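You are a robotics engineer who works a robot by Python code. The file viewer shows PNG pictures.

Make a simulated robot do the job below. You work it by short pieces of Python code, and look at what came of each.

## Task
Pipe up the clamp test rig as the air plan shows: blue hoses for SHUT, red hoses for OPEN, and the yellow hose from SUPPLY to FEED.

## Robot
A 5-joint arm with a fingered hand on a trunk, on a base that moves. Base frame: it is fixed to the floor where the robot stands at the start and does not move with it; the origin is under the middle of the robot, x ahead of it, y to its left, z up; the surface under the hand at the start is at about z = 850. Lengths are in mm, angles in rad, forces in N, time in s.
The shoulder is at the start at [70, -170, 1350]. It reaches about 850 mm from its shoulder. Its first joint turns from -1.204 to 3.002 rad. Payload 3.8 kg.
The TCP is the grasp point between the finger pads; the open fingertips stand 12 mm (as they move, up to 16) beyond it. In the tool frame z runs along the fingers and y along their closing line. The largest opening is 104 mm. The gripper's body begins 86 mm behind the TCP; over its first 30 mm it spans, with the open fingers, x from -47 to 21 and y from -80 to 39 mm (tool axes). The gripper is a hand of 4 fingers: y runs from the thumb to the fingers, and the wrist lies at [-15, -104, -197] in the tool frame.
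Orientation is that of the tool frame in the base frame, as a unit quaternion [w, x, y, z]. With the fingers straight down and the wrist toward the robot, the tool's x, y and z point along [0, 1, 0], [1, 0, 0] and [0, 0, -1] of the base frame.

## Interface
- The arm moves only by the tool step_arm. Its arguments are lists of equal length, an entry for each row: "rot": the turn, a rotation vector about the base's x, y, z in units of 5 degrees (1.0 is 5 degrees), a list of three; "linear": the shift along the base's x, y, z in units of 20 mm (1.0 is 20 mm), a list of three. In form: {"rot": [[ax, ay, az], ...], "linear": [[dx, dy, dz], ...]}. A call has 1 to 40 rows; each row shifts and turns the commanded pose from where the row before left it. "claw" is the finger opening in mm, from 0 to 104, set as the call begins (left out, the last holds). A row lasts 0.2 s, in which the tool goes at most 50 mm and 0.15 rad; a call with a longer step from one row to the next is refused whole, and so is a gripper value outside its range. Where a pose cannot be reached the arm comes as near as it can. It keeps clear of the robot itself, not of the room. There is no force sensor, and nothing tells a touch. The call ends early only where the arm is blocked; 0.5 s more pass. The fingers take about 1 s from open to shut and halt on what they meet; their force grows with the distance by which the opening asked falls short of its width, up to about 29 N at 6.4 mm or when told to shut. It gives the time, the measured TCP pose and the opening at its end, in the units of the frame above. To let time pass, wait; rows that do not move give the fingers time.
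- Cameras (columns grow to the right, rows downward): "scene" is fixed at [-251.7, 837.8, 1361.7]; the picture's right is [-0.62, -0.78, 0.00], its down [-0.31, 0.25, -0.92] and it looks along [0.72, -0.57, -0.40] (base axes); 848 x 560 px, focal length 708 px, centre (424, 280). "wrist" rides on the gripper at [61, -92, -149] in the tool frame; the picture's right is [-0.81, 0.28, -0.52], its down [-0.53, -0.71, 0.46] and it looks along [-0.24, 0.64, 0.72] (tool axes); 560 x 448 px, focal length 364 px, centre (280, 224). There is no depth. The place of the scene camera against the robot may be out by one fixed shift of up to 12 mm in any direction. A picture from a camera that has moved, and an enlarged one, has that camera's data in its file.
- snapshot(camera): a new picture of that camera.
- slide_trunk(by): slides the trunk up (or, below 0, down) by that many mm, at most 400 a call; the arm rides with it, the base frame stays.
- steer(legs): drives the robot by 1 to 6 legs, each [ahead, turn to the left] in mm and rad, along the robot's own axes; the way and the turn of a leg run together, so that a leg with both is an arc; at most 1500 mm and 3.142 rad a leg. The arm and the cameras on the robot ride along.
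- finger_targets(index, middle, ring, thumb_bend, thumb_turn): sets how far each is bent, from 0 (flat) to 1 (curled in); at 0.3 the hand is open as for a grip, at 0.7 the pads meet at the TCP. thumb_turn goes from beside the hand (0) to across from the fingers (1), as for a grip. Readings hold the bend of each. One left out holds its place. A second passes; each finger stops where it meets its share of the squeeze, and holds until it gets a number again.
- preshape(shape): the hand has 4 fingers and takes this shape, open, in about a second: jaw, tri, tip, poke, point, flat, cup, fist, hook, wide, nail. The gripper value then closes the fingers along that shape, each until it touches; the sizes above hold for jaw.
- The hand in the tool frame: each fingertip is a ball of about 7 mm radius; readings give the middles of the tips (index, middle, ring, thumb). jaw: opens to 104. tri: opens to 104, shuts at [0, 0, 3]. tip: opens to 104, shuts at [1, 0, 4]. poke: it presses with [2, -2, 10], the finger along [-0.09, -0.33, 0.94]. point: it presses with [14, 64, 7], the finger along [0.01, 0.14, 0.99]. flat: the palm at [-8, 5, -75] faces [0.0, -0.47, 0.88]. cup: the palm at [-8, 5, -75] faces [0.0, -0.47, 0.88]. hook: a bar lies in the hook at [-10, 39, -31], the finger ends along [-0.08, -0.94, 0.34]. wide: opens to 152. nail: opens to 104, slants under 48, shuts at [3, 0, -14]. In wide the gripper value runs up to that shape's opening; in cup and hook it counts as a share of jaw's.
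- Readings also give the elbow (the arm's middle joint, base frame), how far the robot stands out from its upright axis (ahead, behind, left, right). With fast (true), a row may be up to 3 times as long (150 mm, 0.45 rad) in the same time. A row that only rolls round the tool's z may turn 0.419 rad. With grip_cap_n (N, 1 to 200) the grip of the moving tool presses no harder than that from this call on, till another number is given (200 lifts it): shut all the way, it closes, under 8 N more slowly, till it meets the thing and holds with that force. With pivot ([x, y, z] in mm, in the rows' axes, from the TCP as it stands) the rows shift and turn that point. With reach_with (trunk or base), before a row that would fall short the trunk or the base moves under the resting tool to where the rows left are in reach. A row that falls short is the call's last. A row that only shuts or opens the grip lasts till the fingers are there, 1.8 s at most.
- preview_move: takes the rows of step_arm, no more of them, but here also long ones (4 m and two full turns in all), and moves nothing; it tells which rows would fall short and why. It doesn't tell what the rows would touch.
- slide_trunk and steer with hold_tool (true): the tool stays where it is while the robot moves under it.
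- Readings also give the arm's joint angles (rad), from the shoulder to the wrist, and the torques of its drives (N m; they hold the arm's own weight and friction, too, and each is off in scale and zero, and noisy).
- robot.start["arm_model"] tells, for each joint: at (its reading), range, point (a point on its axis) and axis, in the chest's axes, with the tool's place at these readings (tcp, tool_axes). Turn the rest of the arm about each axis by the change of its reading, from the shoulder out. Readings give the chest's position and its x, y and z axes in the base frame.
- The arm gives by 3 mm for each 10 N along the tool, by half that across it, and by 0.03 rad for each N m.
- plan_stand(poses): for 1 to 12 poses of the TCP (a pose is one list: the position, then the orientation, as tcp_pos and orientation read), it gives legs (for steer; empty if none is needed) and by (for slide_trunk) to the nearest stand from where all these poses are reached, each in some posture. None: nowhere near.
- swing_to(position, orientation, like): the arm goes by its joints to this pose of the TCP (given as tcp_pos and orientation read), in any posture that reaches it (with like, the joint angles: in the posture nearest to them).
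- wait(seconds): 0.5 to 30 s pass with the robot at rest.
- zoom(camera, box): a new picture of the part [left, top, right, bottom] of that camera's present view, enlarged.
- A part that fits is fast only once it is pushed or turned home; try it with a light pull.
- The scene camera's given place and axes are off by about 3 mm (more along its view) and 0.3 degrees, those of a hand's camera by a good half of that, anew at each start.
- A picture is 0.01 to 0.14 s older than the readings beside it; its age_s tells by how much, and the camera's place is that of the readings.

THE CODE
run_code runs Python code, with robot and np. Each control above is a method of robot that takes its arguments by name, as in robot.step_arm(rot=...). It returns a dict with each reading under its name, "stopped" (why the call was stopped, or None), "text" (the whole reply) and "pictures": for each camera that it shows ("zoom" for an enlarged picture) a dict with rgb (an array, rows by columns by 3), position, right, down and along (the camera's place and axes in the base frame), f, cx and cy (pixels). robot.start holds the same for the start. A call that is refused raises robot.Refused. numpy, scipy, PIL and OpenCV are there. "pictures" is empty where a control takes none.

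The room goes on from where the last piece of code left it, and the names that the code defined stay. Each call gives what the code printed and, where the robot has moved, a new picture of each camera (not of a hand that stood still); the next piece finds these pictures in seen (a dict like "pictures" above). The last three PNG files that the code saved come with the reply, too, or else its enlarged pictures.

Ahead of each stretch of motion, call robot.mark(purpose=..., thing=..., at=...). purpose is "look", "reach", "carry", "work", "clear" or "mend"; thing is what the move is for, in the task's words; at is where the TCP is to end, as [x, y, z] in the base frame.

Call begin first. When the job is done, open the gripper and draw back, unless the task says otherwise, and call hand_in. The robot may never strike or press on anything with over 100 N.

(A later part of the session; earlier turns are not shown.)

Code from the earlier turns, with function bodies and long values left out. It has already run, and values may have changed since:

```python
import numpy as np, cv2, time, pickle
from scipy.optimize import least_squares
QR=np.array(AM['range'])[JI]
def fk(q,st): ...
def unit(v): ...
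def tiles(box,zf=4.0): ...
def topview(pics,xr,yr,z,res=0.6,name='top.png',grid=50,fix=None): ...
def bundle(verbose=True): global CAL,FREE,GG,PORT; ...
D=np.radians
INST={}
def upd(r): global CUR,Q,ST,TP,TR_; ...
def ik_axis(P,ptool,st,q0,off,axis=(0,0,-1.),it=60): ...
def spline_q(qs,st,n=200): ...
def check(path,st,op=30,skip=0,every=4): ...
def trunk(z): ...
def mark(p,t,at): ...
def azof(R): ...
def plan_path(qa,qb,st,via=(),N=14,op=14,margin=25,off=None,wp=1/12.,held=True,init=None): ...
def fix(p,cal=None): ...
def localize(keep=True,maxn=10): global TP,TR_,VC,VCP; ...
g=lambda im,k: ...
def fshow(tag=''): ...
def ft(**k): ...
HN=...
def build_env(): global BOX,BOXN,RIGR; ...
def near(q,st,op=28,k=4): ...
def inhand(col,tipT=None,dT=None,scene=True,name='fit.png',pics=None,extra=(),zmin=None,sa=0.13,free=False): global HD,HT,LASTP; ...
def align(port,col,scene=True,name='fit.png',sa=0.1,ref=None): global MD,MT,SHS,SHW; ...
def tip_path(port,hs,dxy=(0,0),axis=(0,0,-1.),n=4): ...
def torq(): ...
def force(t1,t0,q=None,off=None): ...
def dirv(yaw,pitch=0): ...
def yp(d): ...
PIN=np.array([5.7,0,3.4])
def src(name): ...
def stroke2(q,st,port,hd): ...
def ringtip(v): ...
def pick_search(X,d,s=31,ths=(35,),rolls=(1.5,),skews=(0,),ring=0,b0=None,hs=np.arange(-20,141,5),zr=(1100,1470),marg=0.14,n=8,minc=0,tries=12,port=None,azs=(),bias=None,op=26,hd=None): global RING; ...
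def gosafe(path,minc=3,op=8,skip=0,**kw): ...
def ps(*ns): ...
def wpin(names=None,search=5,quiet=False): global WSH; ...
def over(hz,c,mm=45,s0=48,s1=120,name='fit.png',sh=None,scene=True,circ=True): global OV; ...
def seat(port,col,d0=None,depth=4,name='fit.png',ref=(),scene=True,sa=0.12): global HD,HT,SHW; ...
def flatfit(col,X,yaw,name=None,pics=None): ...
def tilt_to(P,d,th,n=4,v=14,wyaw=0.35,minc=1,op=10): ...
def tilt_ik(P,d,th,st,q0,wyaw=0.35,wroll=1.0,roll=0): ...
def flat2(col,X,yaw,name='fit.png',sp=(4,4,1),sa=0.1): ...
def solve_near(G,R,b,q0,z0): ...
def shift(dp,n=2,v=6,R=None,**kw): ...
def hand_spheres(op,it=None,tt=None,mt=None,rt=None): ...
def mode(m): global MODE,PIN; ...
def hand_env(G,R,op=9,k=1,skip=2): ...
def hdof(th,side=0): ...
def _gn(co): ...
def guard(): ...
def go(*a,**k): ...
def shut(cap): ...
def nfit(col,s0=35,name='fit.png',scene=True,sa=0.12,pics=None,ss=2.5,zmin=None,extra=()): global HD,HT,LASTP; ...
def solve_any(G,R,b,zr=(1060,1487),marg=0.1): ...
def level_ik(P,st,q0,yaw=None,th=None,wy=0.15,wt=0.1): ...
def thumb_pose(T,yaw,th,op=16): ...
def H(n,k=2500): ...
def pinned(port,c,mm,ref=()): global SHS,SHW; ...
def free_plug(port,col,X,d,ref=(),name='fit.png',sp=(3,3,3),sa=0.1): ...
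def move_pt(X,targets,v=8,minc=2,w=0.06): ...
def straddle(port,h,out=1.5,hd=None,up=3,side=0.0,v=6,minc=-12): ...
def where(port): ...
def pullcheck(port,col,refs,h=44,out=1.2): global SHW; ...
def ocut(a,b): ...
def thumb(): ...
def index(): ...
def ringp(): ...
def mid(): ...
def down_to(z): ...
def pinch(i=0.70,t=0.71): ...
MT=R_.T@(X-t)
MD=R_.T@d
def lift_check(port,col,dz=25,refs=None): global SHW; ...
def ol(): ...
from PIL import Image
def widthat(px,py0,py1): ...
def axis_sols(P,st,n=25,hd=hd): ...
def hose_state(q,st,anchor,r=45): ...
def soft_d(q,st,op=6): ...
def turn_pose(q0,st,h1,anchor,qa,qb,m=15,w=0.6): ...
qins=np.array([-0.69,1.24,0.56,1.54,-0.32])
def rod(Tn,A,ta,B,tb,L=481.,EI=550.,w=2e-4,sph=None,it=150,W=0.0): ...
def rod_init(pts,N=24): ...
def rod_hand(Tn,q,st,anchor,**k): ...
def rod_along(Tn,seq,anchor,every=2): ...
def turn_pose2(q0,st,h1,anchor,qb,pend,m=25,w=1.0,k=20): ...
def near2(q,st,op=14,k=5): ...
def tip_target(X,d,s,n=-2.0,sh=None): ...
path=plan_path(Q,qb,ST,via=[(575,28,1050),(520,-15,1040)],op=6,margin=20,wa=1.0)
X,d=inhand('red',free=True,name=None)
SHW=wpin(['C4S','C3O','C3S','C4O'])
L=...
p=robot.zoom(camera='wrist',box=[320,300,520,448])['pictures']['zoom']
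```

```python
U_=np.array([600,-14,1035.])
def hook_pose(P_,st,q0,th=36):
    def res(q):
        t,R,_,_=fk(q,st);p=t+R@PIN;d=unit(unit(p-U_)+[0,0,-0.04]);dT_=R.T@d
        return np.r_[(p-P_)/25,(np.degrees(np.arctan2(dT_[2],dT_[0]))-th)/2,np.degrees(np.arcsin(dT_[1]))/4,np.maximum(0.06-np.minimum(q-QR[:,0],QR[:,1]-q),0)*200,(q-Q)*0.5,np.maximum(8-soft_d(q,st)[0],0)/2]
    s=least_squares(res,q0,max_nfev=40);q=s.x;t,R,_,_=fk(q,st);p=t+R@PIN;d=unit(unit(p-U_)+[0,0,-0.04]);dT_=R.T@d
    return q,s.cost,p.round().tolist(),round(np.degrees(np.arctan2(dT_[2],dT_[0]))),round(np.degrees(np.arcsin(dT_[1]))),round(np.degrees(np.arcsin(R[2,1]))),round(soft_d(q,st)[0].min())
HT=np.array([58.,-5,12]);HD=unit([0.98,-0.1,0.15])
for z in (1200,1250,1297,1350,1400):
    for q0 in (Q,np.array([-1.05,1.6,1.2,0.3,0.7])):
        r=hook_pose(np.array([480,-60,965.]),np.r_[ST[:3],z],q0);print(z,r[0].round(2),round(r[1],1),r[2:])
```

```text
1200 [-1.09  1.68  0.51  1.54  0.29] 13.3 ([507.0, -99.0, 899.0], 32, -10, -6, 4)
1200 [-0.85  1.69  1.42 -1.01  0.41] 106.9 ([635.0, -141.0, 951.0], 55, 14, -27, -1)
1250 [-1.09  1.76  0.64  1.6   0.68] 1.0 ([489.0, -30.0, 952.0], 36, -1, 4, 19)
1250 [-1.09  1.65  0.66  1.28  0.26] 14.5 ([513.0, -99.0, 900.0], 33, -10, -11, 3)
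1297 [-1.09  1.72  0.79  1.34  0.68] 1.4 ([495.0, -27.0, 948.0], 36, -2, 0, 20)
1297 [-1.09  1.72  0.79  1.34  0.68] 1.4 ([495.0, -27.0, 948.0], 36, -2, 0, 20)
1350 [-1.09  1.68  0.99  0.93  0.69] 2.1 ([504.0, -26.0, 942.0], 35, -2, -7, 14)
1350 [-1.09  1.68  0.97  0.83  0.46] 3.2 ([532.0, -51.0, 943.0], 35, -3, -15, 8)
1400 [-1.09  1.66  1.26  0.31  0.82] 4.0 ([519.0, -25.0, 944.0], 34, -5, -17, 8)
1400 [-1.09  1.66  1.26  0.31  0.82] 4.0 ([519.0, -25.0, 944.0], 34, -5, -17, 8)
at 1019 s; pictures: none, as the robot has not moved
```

```python
r=hook_pose(np.array([490,-30,950.]),ST,Q,38);print(r);qb=r[0]
gosafe(spline_q([Q,qb],ST),minc=5,op=6,v=11,w=0.08,acc=4,v1=3);fshow()
X,d=inhand('red',tipT=[52,0,30],dT=[0.88,0,0.47],free=True,name=None);PP=over(lambda s:(X-d*s,),X-d*70,mm=60,s0=0,s1=130)
```

```text
(array([-1.09,  1.73,  0.81,  1.31,  0.73]), np.float64(0.17652623967087044), [495.0, -21.0, 945.0], 38, 0, 0, 17)
path: min clear (16.7, 'rtip', 'FEEDb') at 1.0 self 255 z 949.0 986.0 len 64.0
t 1021.2 stopped None tcp [499.4, -20.8, 947.4] op 3.1 st [-62.8, 375.7, 0.52, 1297.4] q [-1.1, 1.73, 0.82, 1.31, 0.73] model-meas [0.9, 0.9, 1.0] 0.19
   joints allow a turn about the tool's z of : [0.0, 0.0]
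   rows 10 end err [0.0, 0.4, -0.4] [-0.14, 0.21, 0.26]
 t 1021.2 fingers op 3.1 bend [0.67, 0.86, 0.5, 0.7, 1.0] [[6.2, 8.9, 5.3], [-8.7, -13.6, -30.2], [-28.3, 33.6, 0.0], [4.5, -9.1, 4.5]] 
t 1021.2 n [51, 53] tip [450.6, -32.3, 910.9] yaw/pitch -167 -40.0 | theta 36.4 side -7.4 op 3.1 s/y/deep {'i': [55.0, 10.2, 5.0], 'm': [84.8, -15.9, -15.3], 'r': [88.8, 30.4, 21.6], 't': [54.5, -7.9, 5.0]}
at 1021 s; pictures: scene, wrist, fit.png
```

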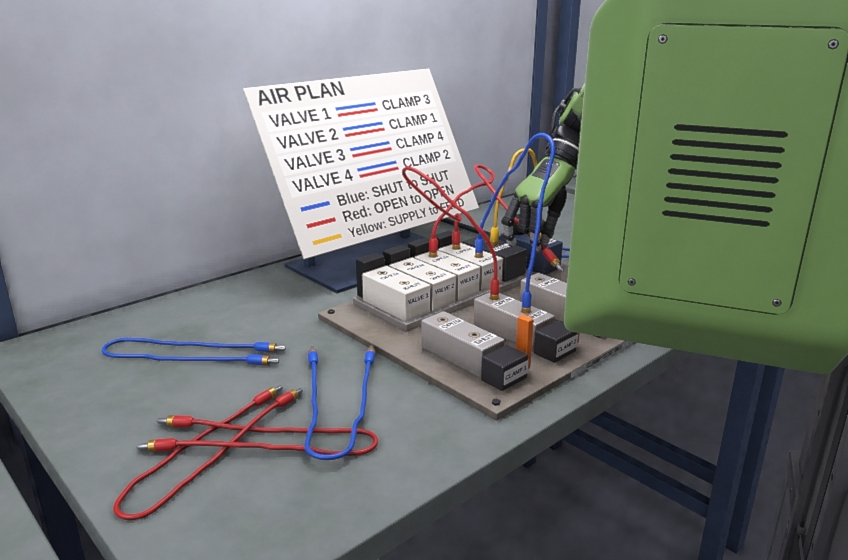

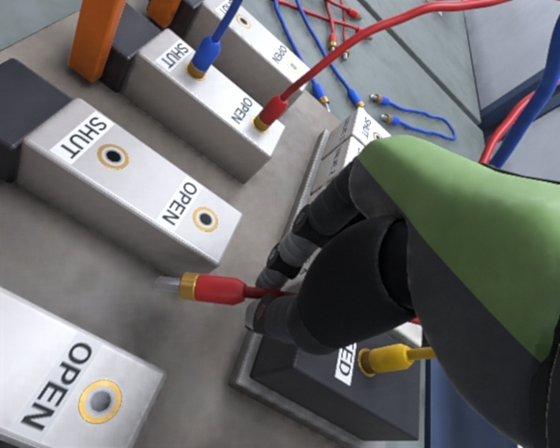

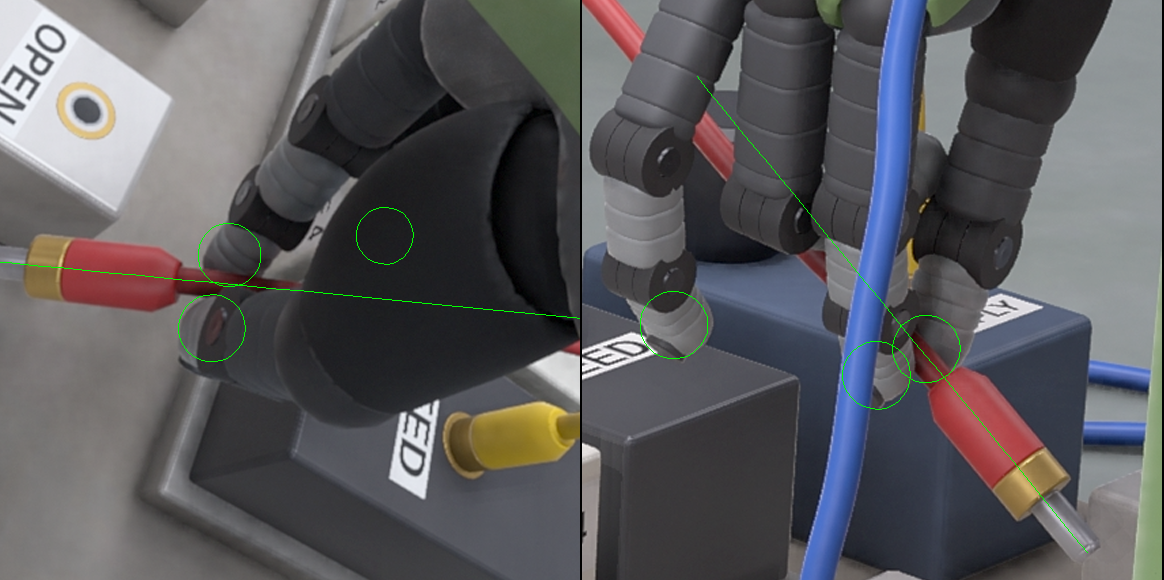

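```python
ft(ring=0.755);upd(robot.wait(seconds=0.7));fshow();RING=ringtip(0.755)
X,d=inhand('red',free=True,name=None);PP=over(lambda s:(X-d*s,),X-d*70,mm=60,s0=0,s1=130)
```

```text
{'ring': 0.755} t 1022.2 fingers op 3.1 bend [0.67, 0.86, 0.74, 0.7, 1.0] [[6.2, 8.9, 5.3], [-8.7, -13.6, -30.2], [-26.0, -0.3, -7.3], [4.5, -9.1, 4.5]] 
 t 1023.1 fingers op 3.3 bend [0.67, 0.86, 0.74, 0.7, 1.0] [[6.2, 8.9, 5.3], [-9.1, -13.7, -30.5], [-25.5, -2.0, -7.4], [4.5, -9.1, 4.5]] 
t 1023.1 n [60, 53] tip [452.7, -25.8, 906.3] yaw/pitch -174 -44.7 | theta 40.9 side -1.4 op 3.3 s/y/deep {'i': [54.4, 9.5, 4.0], 'm': [88.8, -13.5, -13.7], 'r': [86.4, -2.6, 14.8], 't': [55.8, -8.6, 4.0]}
at 1023 s; pictures: scene, wrist, fit.png
```

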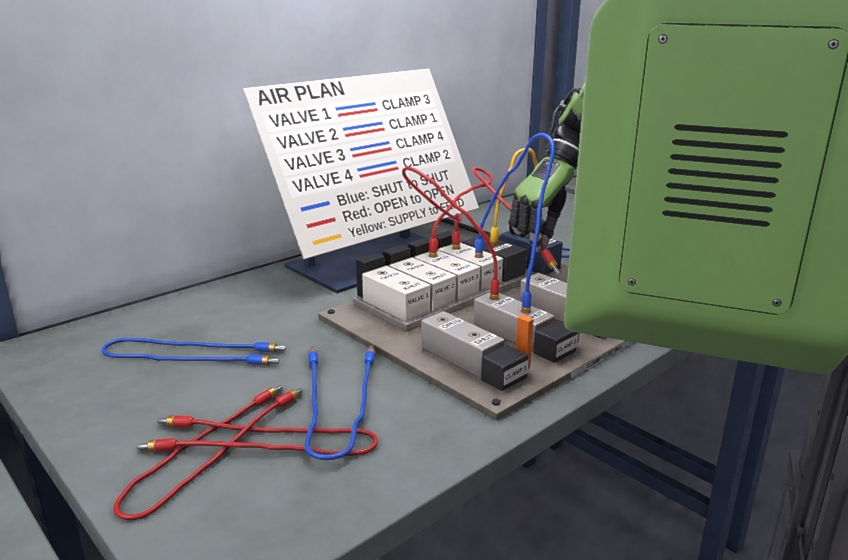

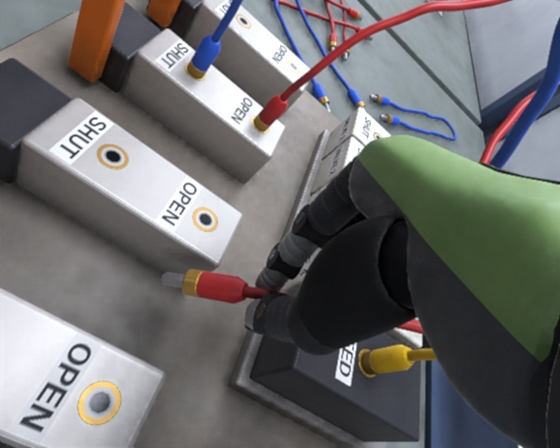

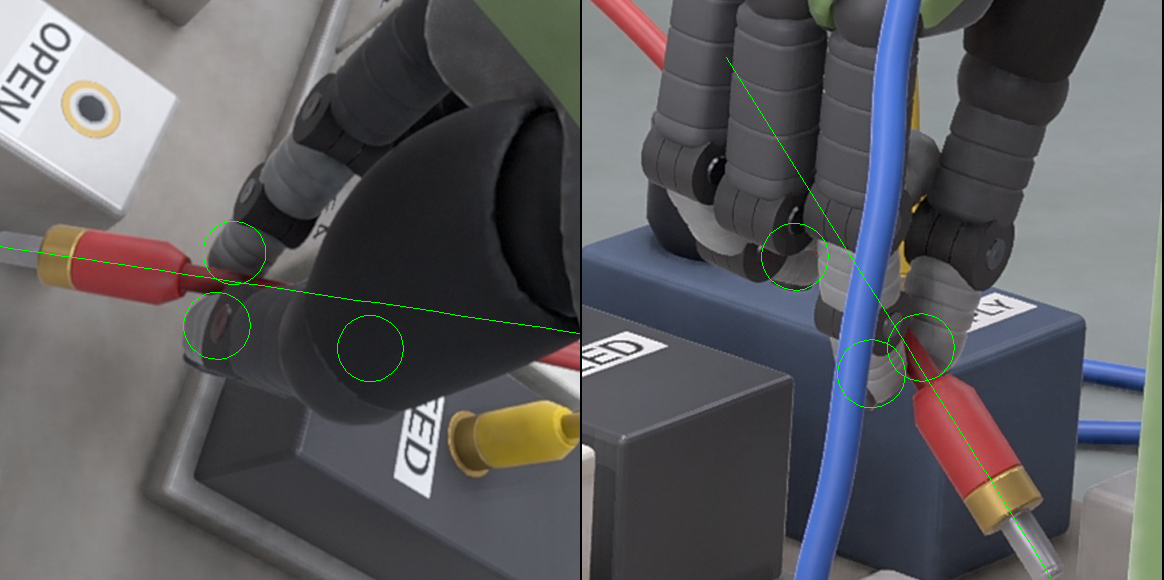

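```python
P=PORT['C4O'];s=np.r_[ST[:3],1408];hdn=unit(HD)
q,e,an=ik_axis(P+[0,0,14],hdn,s,qins,HT);print(q.round(2),e,an,azof(fk(q,s)[1]),near(q,s,6,3),stroke2(q,s,'C4O',hdn))
print([[(a[0],HN[a[1]],a[2]) for a in near2(Q,np.r_[ST[:3],z],6,2)] for z in (1320,1350,1380,1408)])
path=plan_path(Q,q,s,via=[(475,-65,1025)],op=6,margin=22,wa=1.0);c=check(path,s,6)
for q_ in path[::len(path)//5]:
    t,R,_,_=fk(q_,s);print((t+R@PIN).round().tolist(),yp(R@HD),np.round(hose_state(q_,s,'V3O'),1))
```

```text
[-0.71  1.17  0.64  1.29 -0.13] 1.5575380500194164e-13 1.2074182697257333e-06 7.901618343017504 [('ttip', 'C4', 61.8), ('itip', 'C4', 62.6), ('idip', 'C4', 69.3)] ((22.8, 'tip_', 'C4', 'self', 224, 'ua'), 14.634863951247013)
[[], [], [], []]
path: min clear (21.3, 'imcp', 'arch') at 0.0 self 237 z 985.0 1059.0 len 113.0
[495.0, -20.0, 1055.0] (-174, -45) [269.8   0.6   0.3]
[486.0, -41.0, 1046.0] (177, -57) [298.1   0.8   0.4]
[479.0, -58.0, 1033.0] (173, -66) [317.3   0.8   0.6]
[472.0, -70.0, 1018.0] (169, -75) [330.4   0.9   0.7]
[467.0, -81.0, 999.0] (165, -83) [339.1   0.9   0.8]
at 1023 s; pictures: none, as the robot has not moved
```

```python
trunk(1408);assert CUR['opening']>2.3
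path=plan_path(Q,q,ST,via=[(475,-65,1025)],op=6,margin=22,wa=1.0);gosafe(path,minc=5,op=6,v=14,w=0.09,acc=4,v1=3);fshow()
SHW=wpin(['C4S','C3O','C3S']);X,d=align('C4O','red',ref=['C4S'])[:2] if True else 0
```

```text
t 1025.0 stopped None tcp [499.5, -21.6, 1057.3] op 3.3 st [-64.2, 374.8, 0.52, 1407.3] q [-1.09, 1.73, 0.82, 1.31, 0.73] model-meas [-0.4, 0.9, 1.3] 0.18
path: min clear (21.8, 'imcp', 'arch') at 0.0 self 237 z 984.0 1059.0 len 113.0
t 1028.1 stopped None tcp [463.8, -89.7, 983.4] op 3.4 st [-64.1, 374.2, 0.52, 1405.4] q [-0.71, 1.18, 0.64, 1.3, -0.12] model-meas [-1.7, 0.7, 0.5] 0.05
   joints allow a turn about the tool's z of : [0.175, -0.349]
   rows 14 end err [1.4, 0.1, 0.5] [0.24, 0.21, 0.14]
 t 1028.1 fingers op 3.4 bend [0.67, 0.86, 0.74, 0.7, 0.99] [[6.2, 8.9, 5.3], [-9.1, -13.7, -30.5], [-26.0, -1.1, -6.8], [4.2, -10.3, 3.8]] 
wpin ['C4S', 'C3O', 'C3S'] [ 0.1 -0.4  1.3] res 0.1
t 1028.1 n [55, 51] tip [452.2, -84.7, 922.0] yaw/pitch 151 -79.4 | theta 32.4 side 4.5 op 3.4 s/y/deep {'i': [53.9, 8.7, 2.7], 'm': [87.7, -11.5, -19.2], 'r': [88.3, 1.5, 9.8], 't': [57.9, -10.2, 2.7]}
   cam shifts [[0.4, -0.1, 0.7], [0.0, 0.0, -0.0]] tip-port [-7.29, 4.32, 13.48] tilt [-9.2, 5.1]
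at 1028 s; pictures: scene, wrist, fit.png
```

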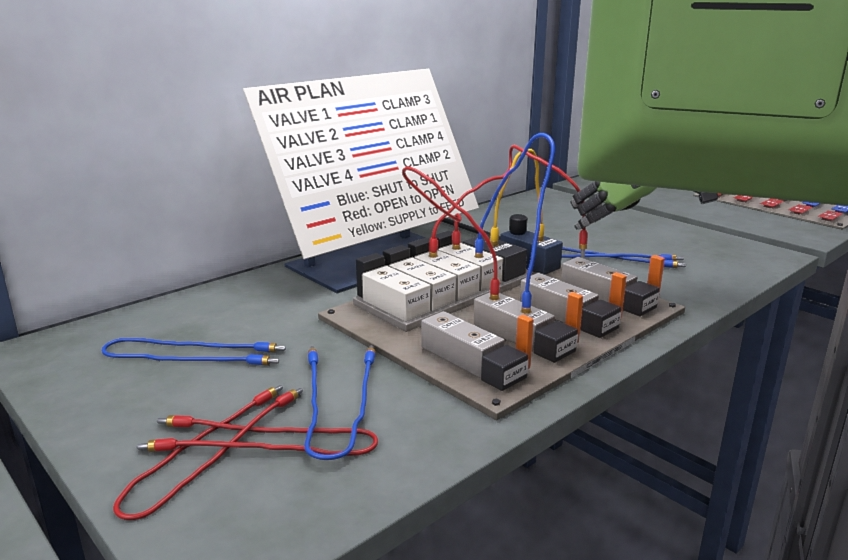

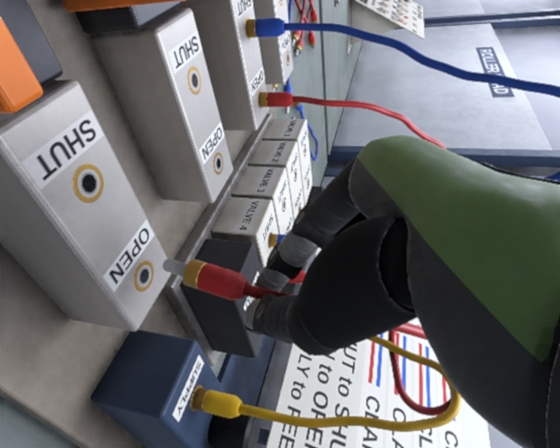

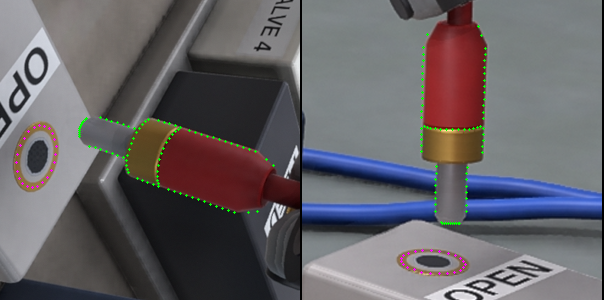

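```python
for n in ('tip_path','press'): print(src(n)[1] if src(n) else None)
print(src('align')[1][850:])
q,e,an=ik_axis(P+[0,0,5],MD,ST,Q,MT);print(q.round(2),azof(fk(q,ST)[1]),near(q,ST,6,3),stroke2(q,ST,'C4O',MD))
```

```text
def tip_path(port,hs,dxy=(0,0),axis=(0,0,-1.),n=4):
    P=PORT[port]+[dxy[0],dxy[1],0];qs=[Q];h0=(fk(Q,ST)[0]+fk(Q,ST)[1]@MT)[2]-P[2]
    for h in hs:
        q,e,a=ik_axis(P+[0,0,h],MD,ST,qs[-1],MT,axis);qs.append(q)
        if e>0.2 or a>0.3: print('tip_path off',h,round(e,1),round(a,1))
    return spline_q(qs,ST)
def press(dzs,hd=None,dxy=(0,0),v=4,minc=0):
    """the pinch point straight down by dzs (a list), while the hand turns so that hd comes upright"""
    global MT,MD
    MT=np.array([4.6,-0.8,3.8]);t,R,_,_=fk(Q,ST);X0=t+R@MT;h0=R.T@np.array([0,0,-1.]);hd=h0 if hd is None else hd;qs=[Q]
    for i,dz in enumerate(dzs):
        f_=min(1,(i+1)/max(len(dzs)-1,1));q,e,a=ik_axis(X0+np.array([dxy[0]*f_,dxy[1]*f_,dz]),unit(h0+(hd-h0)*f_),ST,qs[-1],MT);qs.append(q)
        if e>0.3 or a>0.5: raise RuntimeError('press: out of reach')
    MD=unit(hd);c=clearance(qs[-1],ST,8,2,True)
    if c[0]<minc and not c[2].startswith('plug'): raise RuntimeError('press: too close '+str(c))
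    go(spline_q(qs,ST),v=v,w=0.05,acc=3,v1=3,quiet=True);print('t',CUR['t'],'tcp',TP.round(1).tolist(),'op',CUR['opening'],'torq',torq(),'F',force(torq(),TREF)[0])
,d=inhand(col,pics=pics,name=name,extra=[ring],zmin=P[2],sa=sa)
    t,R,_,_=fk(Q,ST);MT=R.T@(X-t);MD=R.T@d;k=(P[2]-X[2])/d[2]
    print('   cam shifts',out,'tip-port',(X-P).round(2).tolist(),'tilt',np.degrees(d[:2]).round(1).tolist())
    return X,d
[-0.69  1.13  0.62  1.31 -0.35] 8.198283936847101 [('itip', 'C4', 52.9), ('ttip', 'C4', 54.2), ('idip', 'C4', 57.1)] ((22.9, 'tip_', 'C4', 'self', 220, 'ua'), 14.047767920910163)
at 1028 s; pictures: none, as the robot has not moved
```

```python
go(tip_path('C4O',[5.5]),v=7,w=0.05,acc=4,v1=3,quiet=True)
X,d=align('C4O','red',ref=['C4S'])
```

```text
t 1029.6 n [53, 56] tip [459.4, -89.9, 913.0] yaw/pitch -100 -89.4 | theta 32.0 side 4.2 op 3.4 s/y/deep {'i': [53.3, 8.5, 2.1], 'm': [86.9, -12.0, -20.0], 'r': [87.7, 1.0, 9.0], 't': [57.2, -10.5, 2.1]}
   cam shifts [[0.7, -0.3, 0.6], [0.0, 0.0, -0.0]] tip-port [-0.13, -0.88, 4.47] tilt [-0.1, -0.6]
at 1030 s; pictures: scene, wrist, fit.png
```

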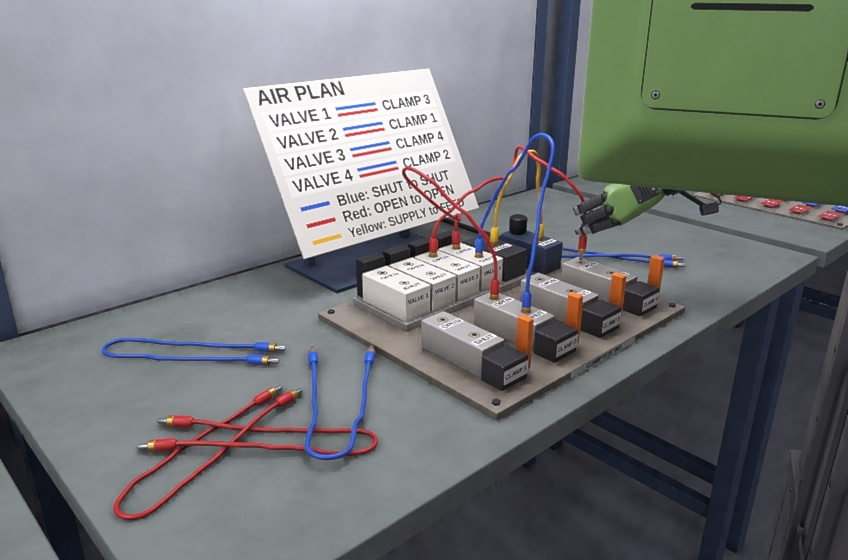

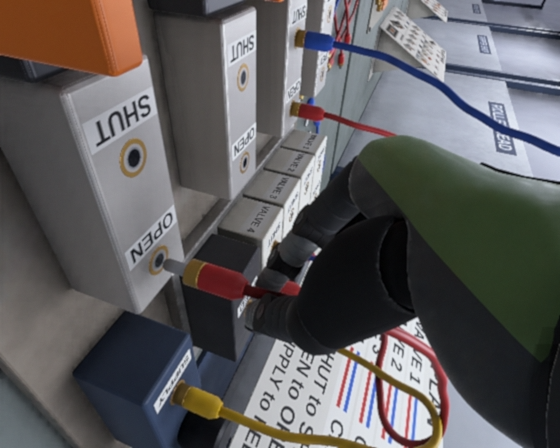

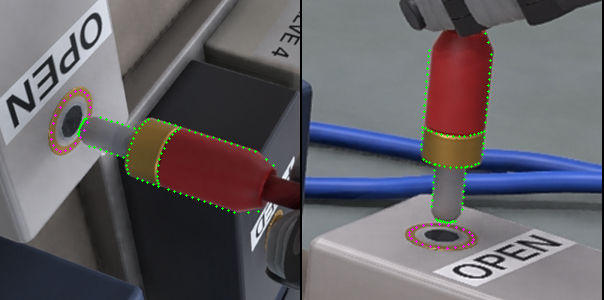

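```python
mark('work','red hose plug into CLAMP 4 OPEN',P+[0,0,42])
move_pt(X,[P+[0,0,1.5],P+[0,0,-2.5]],v=6);TREF=torq()
X,d=seat('C4O','red',d0=np.zeros(3),depth=2.5,sa=0.06,name=None);where('C4O')
if np.linalg.norm((X-P)[:2])<1.5 and (X-P)[2]<-0.8:
    trunk(ST[3]-12);print('F',force(torq(),TREF)[0],CUR['opening'])
    SHW=wpin(['C4S','C3O','C3S']);X,d=seat('C4O','red',d0=np.zeros(3),depth=9,sa=0.06,name=None);where('C4O')
PP=over(None,P+[0,0,28],mm=42,sh=SHW)
```

```text
t 1030.5 az 7 op 3.4 clear 56
seat n [53, 43] tip-port [-0.4, -0.9, -2.0] top leans [-0.2, 0.4]
  theta 32.2 side 4.4 {'i': [54.8, 9.4, -3.8], 'm': [88.5, -10.7, 18.3], 'r': [89.2, 2.0, -10.8], 't': [58.8, -9.6, -3.6]} op 3.4
  out/left/up  mid [3.0, -0.3, 54.8] index [2.6, 9.1, 52.7] thumb [3.4, -9.8, 56.8] az 7 op 3.4 [('itip', 'C4', 46.5), ('ttip', 'C4', 47.9)]
t 1031.3 stopped None tcp [459.0, -86.9, 960.4] op 3.0 st [-63.9, 376.8, 0.52, 1396.5] q [-0.67, 1.11, 0.63, 1.28, -0.36] model-meas [1.0, 1.9, 0.4] 0.09
F [-0.1 -0.6  7.5] 3.0
wpin ['C4S', 'C3O', 'C3S'] [-1.8 -0.   1.1] res 0.13
seat n [34, 40] tip-port [0.1, -0.1, -9.1] top leans [-1.3, 0.5]
  theta 33.2 side 4.1 {'i': [53.5, 9.0, -0.7], 'm': [87.3, -10.1, 21.2], 'r': [88.8, 1.9, -7.3], 't': [57.2, -8.9, -0.2]} op 3.0
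  out/left/up  mid [-0.6, 0.6, 46.3] index [-0.8, 9.5, 44.3] thumb [-0.4, -8.3, 48.3] az 7 op 3.0 [('itip', 'C4', 37.4), ('ttip', 'C4', 38.7)]
at 1031 s; pictures: scene, wrist, fit.png
```

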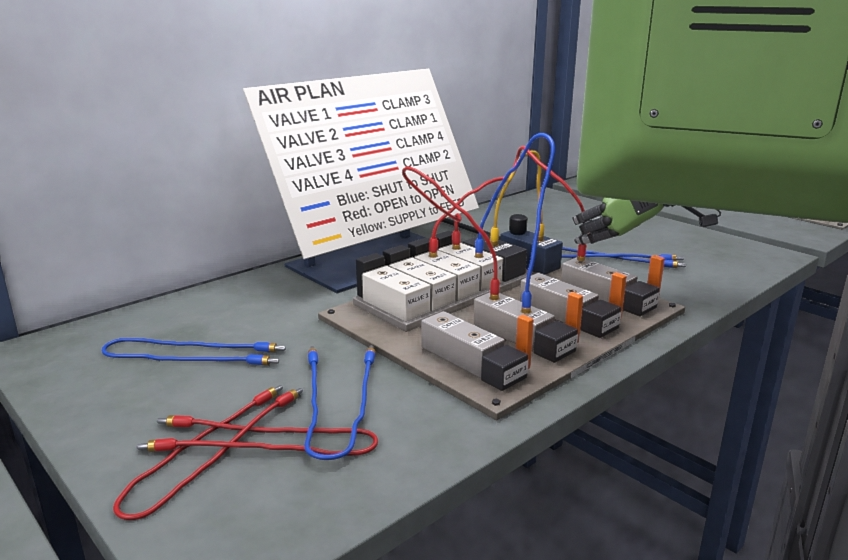

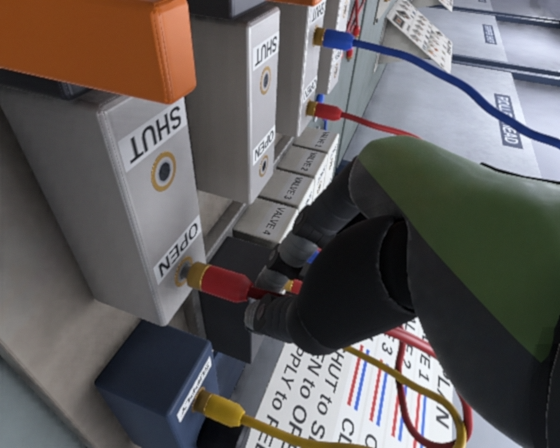

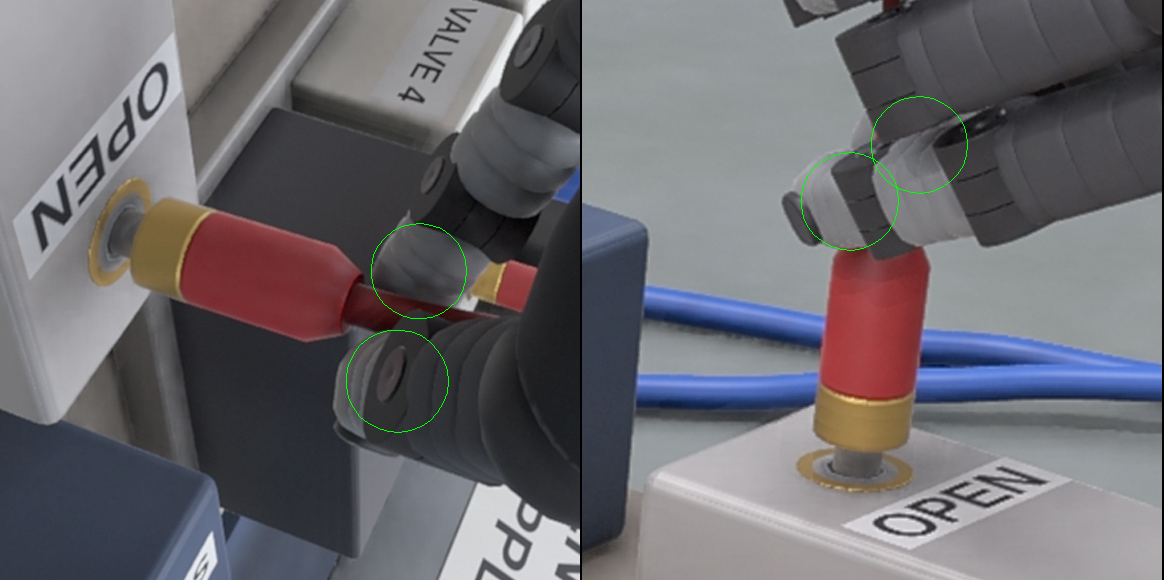

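```python
pinch(0.71,0.72);trunk(ST[3]-12);print('F',force(torq(),TREF)[0],CUR['opening'])
SHW=wpin(['C4S','C3O','C3S']);X,d=seat('C4O','red',d0=np.zeros(3),depth=14,sa=0.06,name=None);where('C4O')
PP=over(None,P+[0,0,25],mm=40,sh=SHW)
```

```text
{'index': 0.71, 'thumb_bend': 0.72, 'thumb_turn': 0.965} t 1032.1 fingers op 2.1 bend [0.69, 0.86, 0.74, 0.69, 1.0] [[6.2, 7.8, 4.3], [-8.5, -14.7, -31.0], [-26.3, -2.5, -8.1], [3.3, -9.3, 2.4]] 
   pinch op 2.1 apart 17.4
t 1033.5 stopped None tcp [461.4, -85.0, 950.2] op 1.4 st [-65.7, 375.9, 0.521, 1383.1] q [-0.67, 1.11, 0.63, 1.28, -0.36] model-meas [-1.5, -0.1, -1.7] 0.15
F [ 1.1  0.  12.2] 1.4
wpin ['C4S', 'C3O', 'C3S'] [0.3 0.6 1.3] res 0.16
seat n [40, 35] tip-port [0.1, 0.0, -13.9] top leans [-0.9, -0.9]
  theta 32.9 side 5.7 {'i': [48.4, 11.6, -2.8], 'm': [84.3, -6.4, 16.9], 'r': [83.4, 5.1, -11.4], 't': [53.7, -4.3, -4.3]} op 1.4
  out/left/up  mid [2.5, 3.2, 37.2] index [1.4, 11.1, 34.6] thumb [3.6, -4.7, 39.7] az 7 op 1.4 [('itip', 'C4', 25.0), ('ttip', 'C4', 26.4)]
at 1034 s; pictures: scene, wrist, fit.png
```

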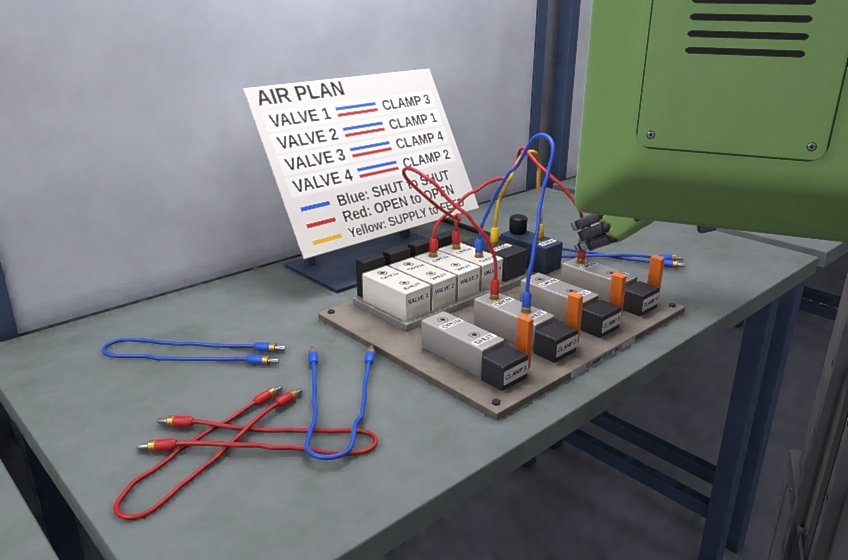

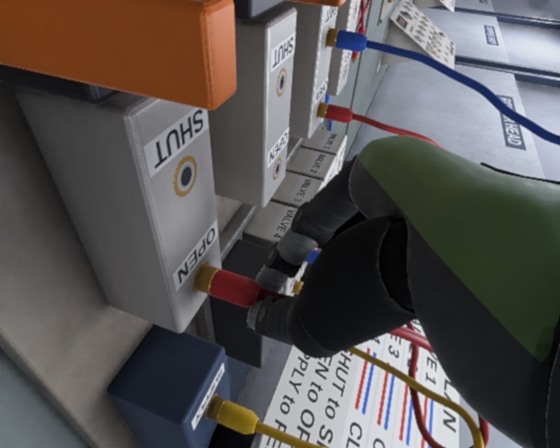

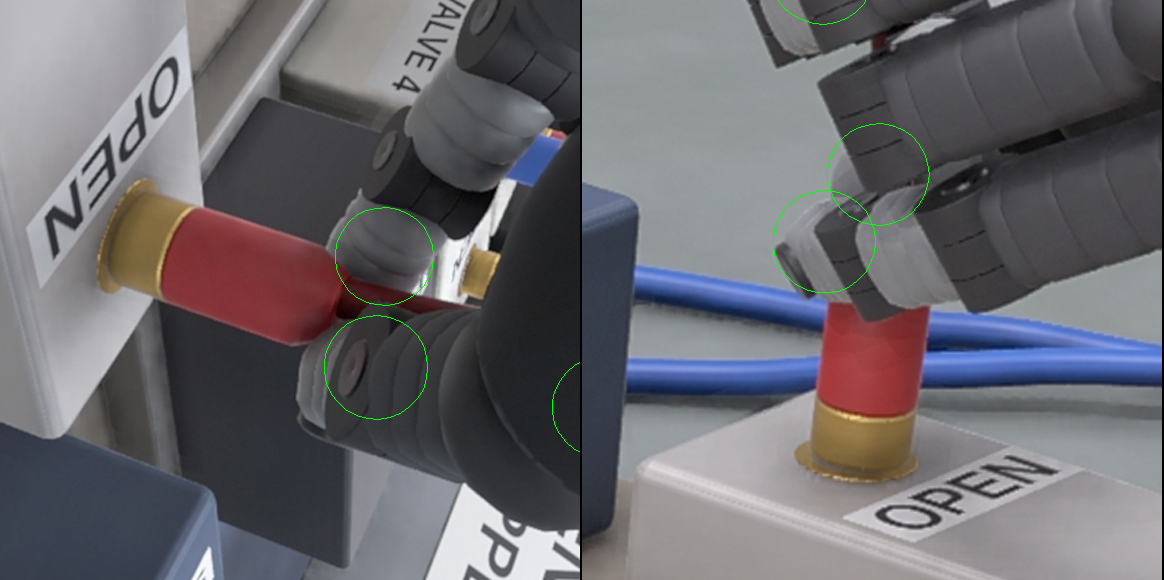

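```python
trunk(ST[3]-6);print('F',force(torq(),TREF)[0],CUR['opening'])
SHW=wpin(['C4S','C3O','C3S']);X,d=seat('C4O','red',d0=np.zeros(3),depth=14,sa=0.06,name=None);where('C4O')
PP=over(None,P+[0,0,25],mm=40,sh=SHW)
```

```text
t 1034.4 stopped None tcp [460.4, -84.3, 947.1] op 1.3 st [-65.3, 378.5, 0.521, 1379.2] q [-0.67, 1.12, 0.62, 1.29, -0.36] model-meas [1.1, 2.1, -0.4] 0.27
F [ 3.2  1.7 22.2] 1.3
wpin ['C4S', 'C3O', 'C3S'] [-0.5 -0.7  1. ] res 0.24
seat n [31, 21] tip-port [0.4, 0.2, -14.8] top leans [-1.8, -0.1]
  theta 33.4 side 4.8 {'i': [45.5, 9.9, -1.6], 'm': [80.5, -9.0, 17.7], 'r': [80.9, 3.3, -10.1], 't': [51.1, -5.5, -2.8]} op 1.3
  out/left/up  mid [1.0, 2.5, 33.5] index [0.0, 10.2, 30.7] thumb [1.9, -5.1, 36.3] az 7 op 1.3 [('itip', 'C4', 23.3), ('ttip', 'C4', 24.7)]
at 1034 s; pictures: scene, wrist, fit.png
```

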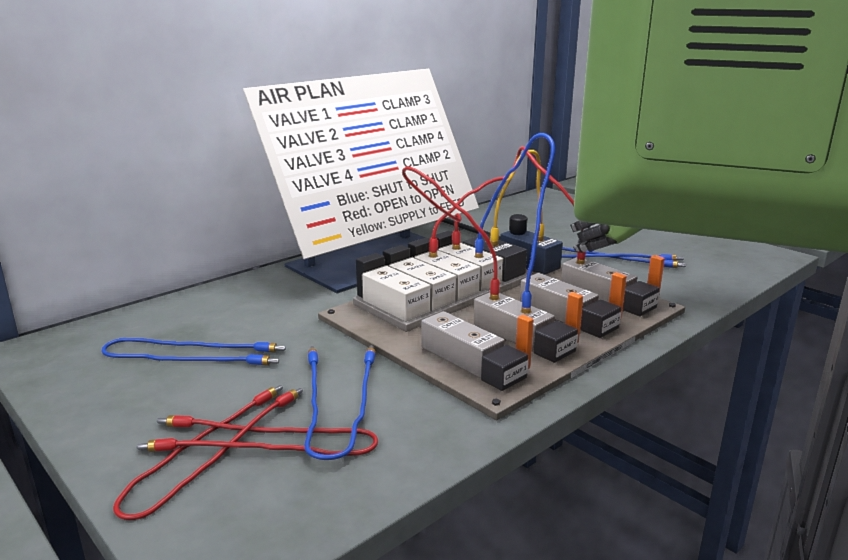

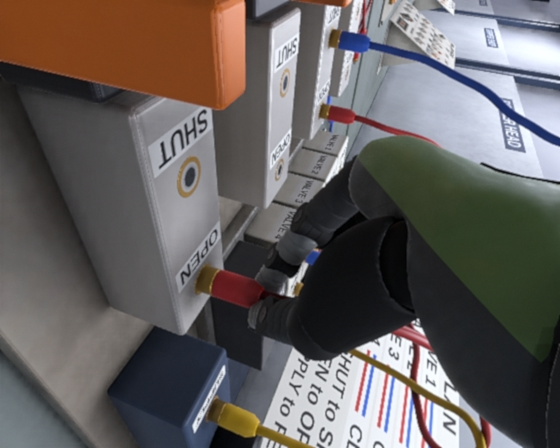

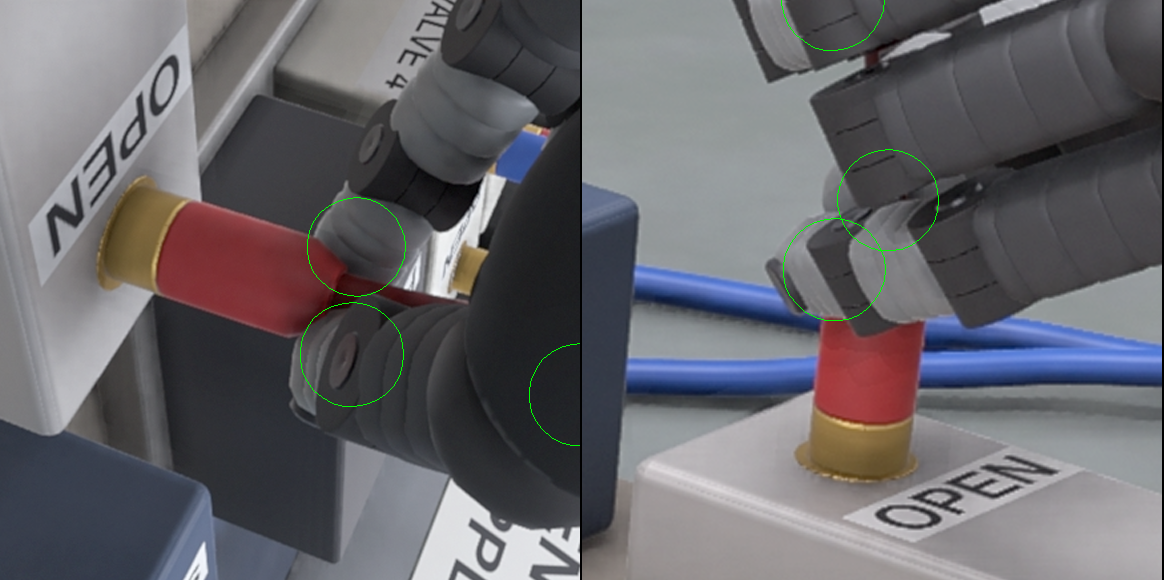

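```python
code='''
def offs(port):
    a=D(azof(TR_));o=np.array([np.cos(a),np.sin(a),0]);l=np.array([-o[1],o[0],0]);m=mid()+SHW-PORT[port];return np.array([m@o,m@l,m[2]])
def pc2(port,col,refs,up=17,h=44,out=0.3,pull=12,hd=None):
    global SHW
    mark('work',f'{col} hose plug in {port}, pull check',PORT[port]+[0,0,h+6])
    ft(index=0.645,thumb_bend=0.66,thumb_turn=0.965);trunk(ST[3]+up);SHW=wpin(refs);o=offs(port);print('offs',o.round(1))
    if abs(o[0]-out)>1.3 or abs(o[1])>3 or not 40<o[2]<50:
        straddle(port,min(max(o[2],h-2),h+4),out=out,up=0,hd=TR_.T@np.array([0,0,-1.]) if hd is None else hd);SHW=wpin(refs);print('offs',offs(port).round(1))
    pinch(0.715,0.725)
    if CUR['opening']>1.8:
        t0=torq();trunk(ST[3]+pull);print('PULL',force(torq(),t0)[0],CUR['opening'])
    else: print('MISSED')
    SHW=wpin(refs);seat(port,col,d0=np.zeros(3),depth=15,sa=0.05,name=None);where(port)
    return over(None,PORT[port]+[0,0,28],mm=42,sh=SHW)
'''
open('lib72.py','w').write(code);exec(code)
PP=pc2('C4O','red',['C4S','C3O','C3S'],up=18)
```

```text
{'index': 0.645, 'thumb_bend': 0.66, 'thumb_turn': 0.965} t 1035.4 fingers op 15.3 bend [0.64, 0.86, 0.75, 0.65, 0.99] [[5.7, 15.6, 3.4], [-8.8, -14.8, -31.2], [-26.3, -2.5, -8.1], [5.5, -15.2, 3.0]] 
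t 1036.4 stopped None tcp [459.0, -87.8, 955.3] op 13.5 st [-62.7, 374.3, 0.52, 1393.4] q [-0.68, 1.11, 0.63, 1.28, -0.36] model-meas [1.6, 0.3, 2.7] 0.17
wpin ['C4S', 'C3O', 'C3S'] [-0.1  0.3  1. ] res 0.1
offs [-0.5  1.8 42.2]
{'index': 0.715, 'thumb_bend': 0.725, 'thumb_turn': 0.965} t 1037.2 fingers op 3.5 bend [0.68, 0.86, 0.74, 0.69, 0.99] [[5.7, 9.1, 4.1], [-9.2, -14.2, -29.6], [-26.0, -2.4, -6.8], [4.3, -10.0, 3.1]] 
   pinch op 3.5 apart 19.2
t 1038.5 stopped None tcp [460.0, -86.2, 967.5] op 2.9 st [-63.0, 375.2, 0.52, 1404.3] q [-0.68, 1.11, 0.63, 1.28, -0.36] model-meas [0.3, -0.4, 1.4] 0.09
PULL [ 1.6 -0.3 -7.5] 2.9
wpin ['C4S', 'C3O', 'C3S'] [ 0.5 -0.5  0.7] res 0.14
seat n [28, 25] tip-port [-0.0, -0.1, -14.4] top leans [-0.5, 0.1]
  theta 32.6 side 4.3 {'i': [66.3, 10.6, -2.4], 'm': [98.7, -10.4, 17.9], 'r': [99.7, 1.6, -10.3], 't': [67.7, -7.2, -0.5]} op 2.9
  out/left/up  mid [0.8, 1.9, 52.7] index [1.3, 10.8, 52.0] thumb [0.3, -7.0, 53.4] az 7 op 2.9 [('itip', 'C4', 45.5), ('ttip', 'C4', 46.8)]
at 1038 s; pictures: scene, wrist, fit.png
```

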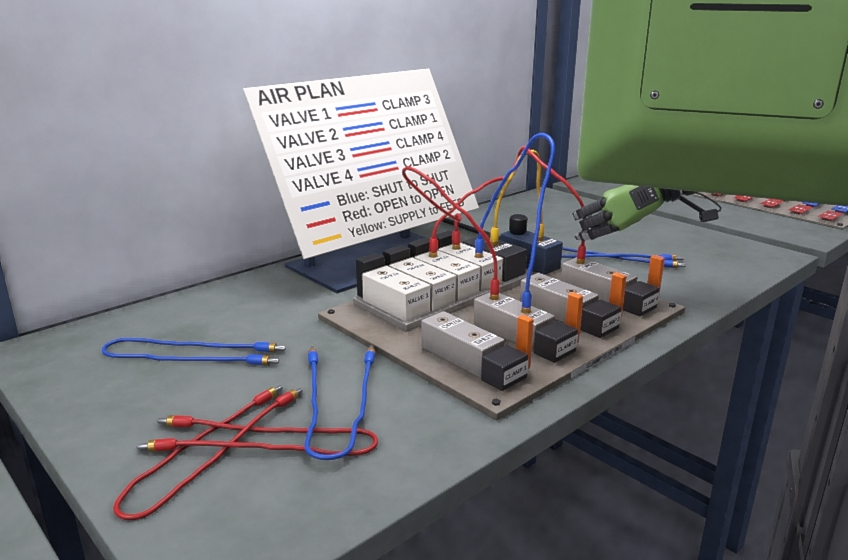

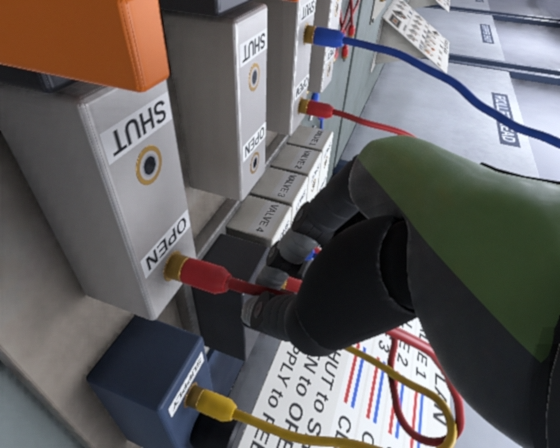

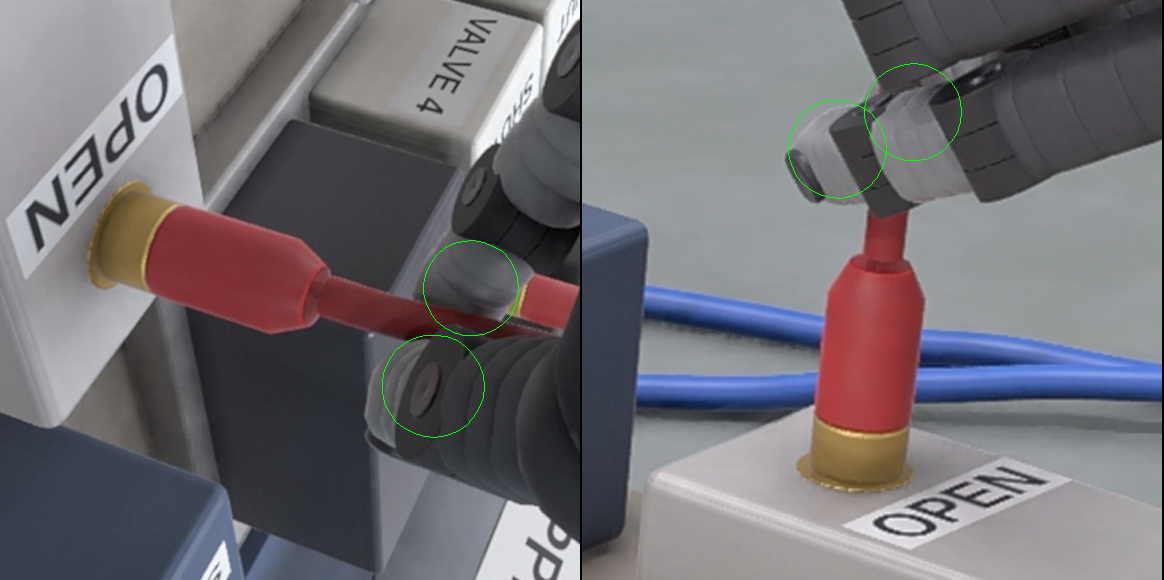

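```python
INST['C4O']='red';build_env()
for n in ('pick_search','best_legs','solve_any'): print(src(n)[1][:1800] if src(n) else None)
topview(tiles([80,320,500,530],4.0),(220,760),(280,760),855,0.5,'top.png',fix=fix)
```

```text
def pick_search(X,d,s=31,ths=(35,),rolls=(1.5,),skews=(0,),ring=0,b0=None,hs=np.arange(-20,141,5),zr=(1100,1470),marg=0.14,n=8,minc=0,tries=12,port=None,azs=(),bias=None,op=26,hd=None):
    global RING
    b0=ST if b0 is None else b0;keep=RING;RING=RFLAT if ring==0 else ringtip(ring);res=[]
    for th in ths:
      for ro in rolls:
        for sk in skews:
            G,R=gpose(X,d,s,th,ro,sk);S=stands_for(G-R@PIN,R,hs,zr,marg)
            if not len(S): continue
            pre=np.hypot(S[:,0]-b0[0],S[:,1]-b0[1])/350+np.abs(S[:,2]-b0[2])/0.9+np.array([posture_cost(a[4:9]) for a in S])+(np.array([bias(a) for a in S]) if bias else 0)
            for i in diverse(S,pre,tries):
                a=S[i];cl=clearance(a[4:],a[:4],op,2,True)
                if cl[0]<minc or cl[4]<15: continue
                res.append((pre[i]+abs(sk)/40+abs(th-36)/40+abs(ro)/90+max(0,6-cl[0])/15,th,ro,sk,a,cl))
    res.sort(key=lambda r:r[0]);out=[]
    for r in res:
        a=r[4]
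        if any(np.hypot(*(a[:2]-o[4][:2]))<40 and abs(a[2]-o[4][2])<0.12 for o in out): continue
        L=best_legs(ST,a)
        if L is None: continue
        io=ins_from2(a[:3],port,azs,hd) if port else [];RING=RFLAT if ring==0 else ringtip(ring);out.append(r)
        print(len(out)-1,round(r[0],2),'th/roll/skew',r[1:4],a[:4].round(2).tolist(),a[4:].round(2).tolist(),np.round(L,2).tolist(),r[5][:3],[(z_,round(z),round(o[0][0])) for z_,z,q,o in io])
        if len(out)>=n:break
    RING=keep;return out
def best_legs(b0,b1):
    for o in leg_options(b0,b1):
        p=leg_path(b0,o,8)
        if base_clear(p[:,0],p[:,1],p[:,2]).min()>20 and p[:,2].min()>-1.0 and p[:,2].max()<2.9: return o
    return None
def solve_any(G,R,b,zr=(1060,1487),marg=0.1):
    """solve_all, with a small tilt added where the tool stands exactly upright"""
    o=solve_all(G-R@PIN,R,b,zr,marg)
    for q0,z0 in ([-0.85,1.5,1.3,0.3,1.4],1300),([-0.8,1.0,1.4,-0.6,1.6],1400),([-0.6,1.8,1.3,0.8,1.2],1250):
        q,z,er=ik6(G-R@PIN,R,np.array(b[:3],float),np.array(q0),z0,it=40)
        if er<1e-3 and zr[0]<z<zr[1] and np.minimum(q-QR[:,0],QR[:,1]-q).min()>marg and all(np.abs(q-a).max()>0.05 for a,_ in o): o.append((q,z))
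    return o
at 1038 s; pictures: top.png
```

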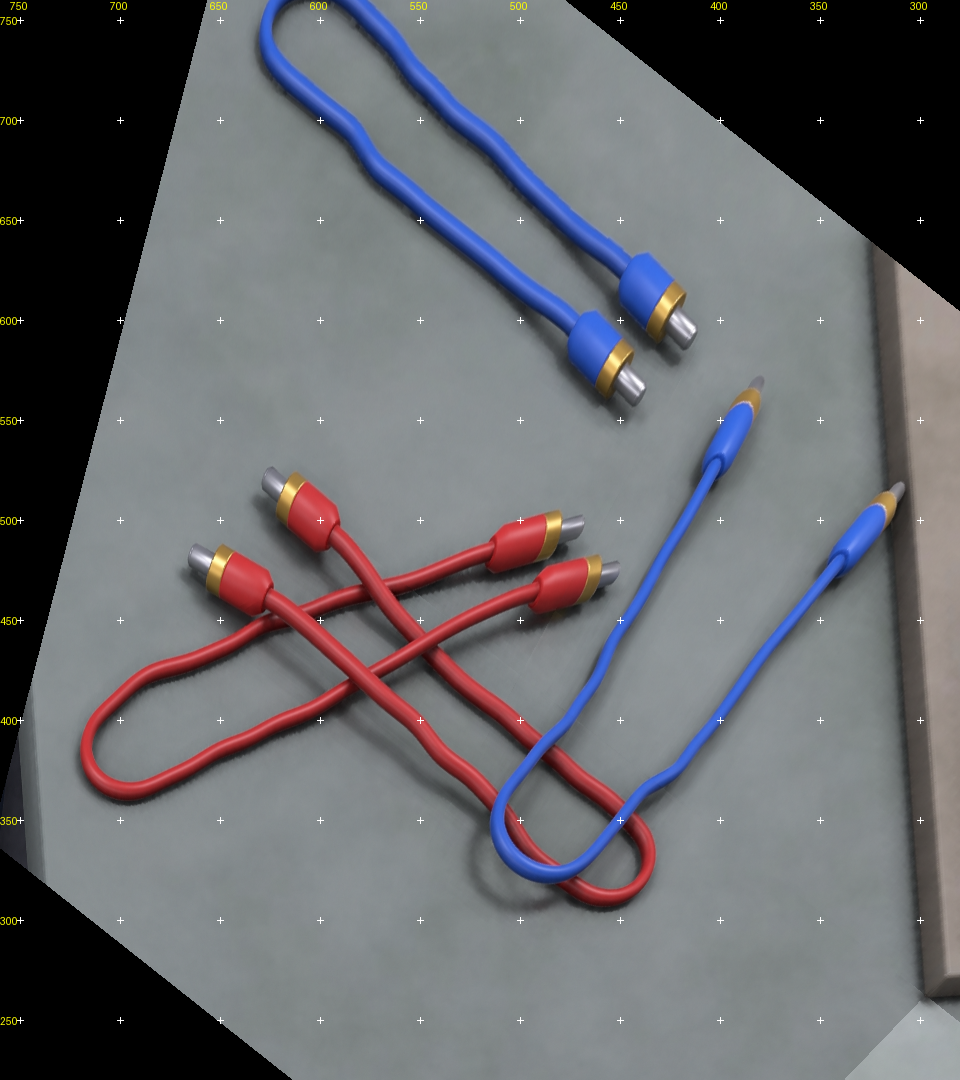

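```python
HT=np.array([54.4,3.2,33.3]);HD=unit([0.86,0.03,0.51])
for nm,X_,yw in (('D1',(570,380),-30),('D2',(517,309),-38),('E1',(560,440),-138)):
    print(nm);o=pick_search(np.r_[X_,856.],dirv(yw,0),s=56,ths=(30,),rolls=(1,),skews=(5,),hs=np.arange(-55,165,5),n=5,op=16,minc=-3)
```

```text
D1
0 4.04 th/roll/skew (30, 1, 5) [-264.04, 378.56, 1.31, 1207.28] [0.65, 0.99, 0.45, -1.82, 2.76] [[-211.08, -1.07], [0.0, 1.86]] (2.3, 'rtip', 'table') []
D2
E1
at 1038 s; pictures: none, as the robot has not moved
```

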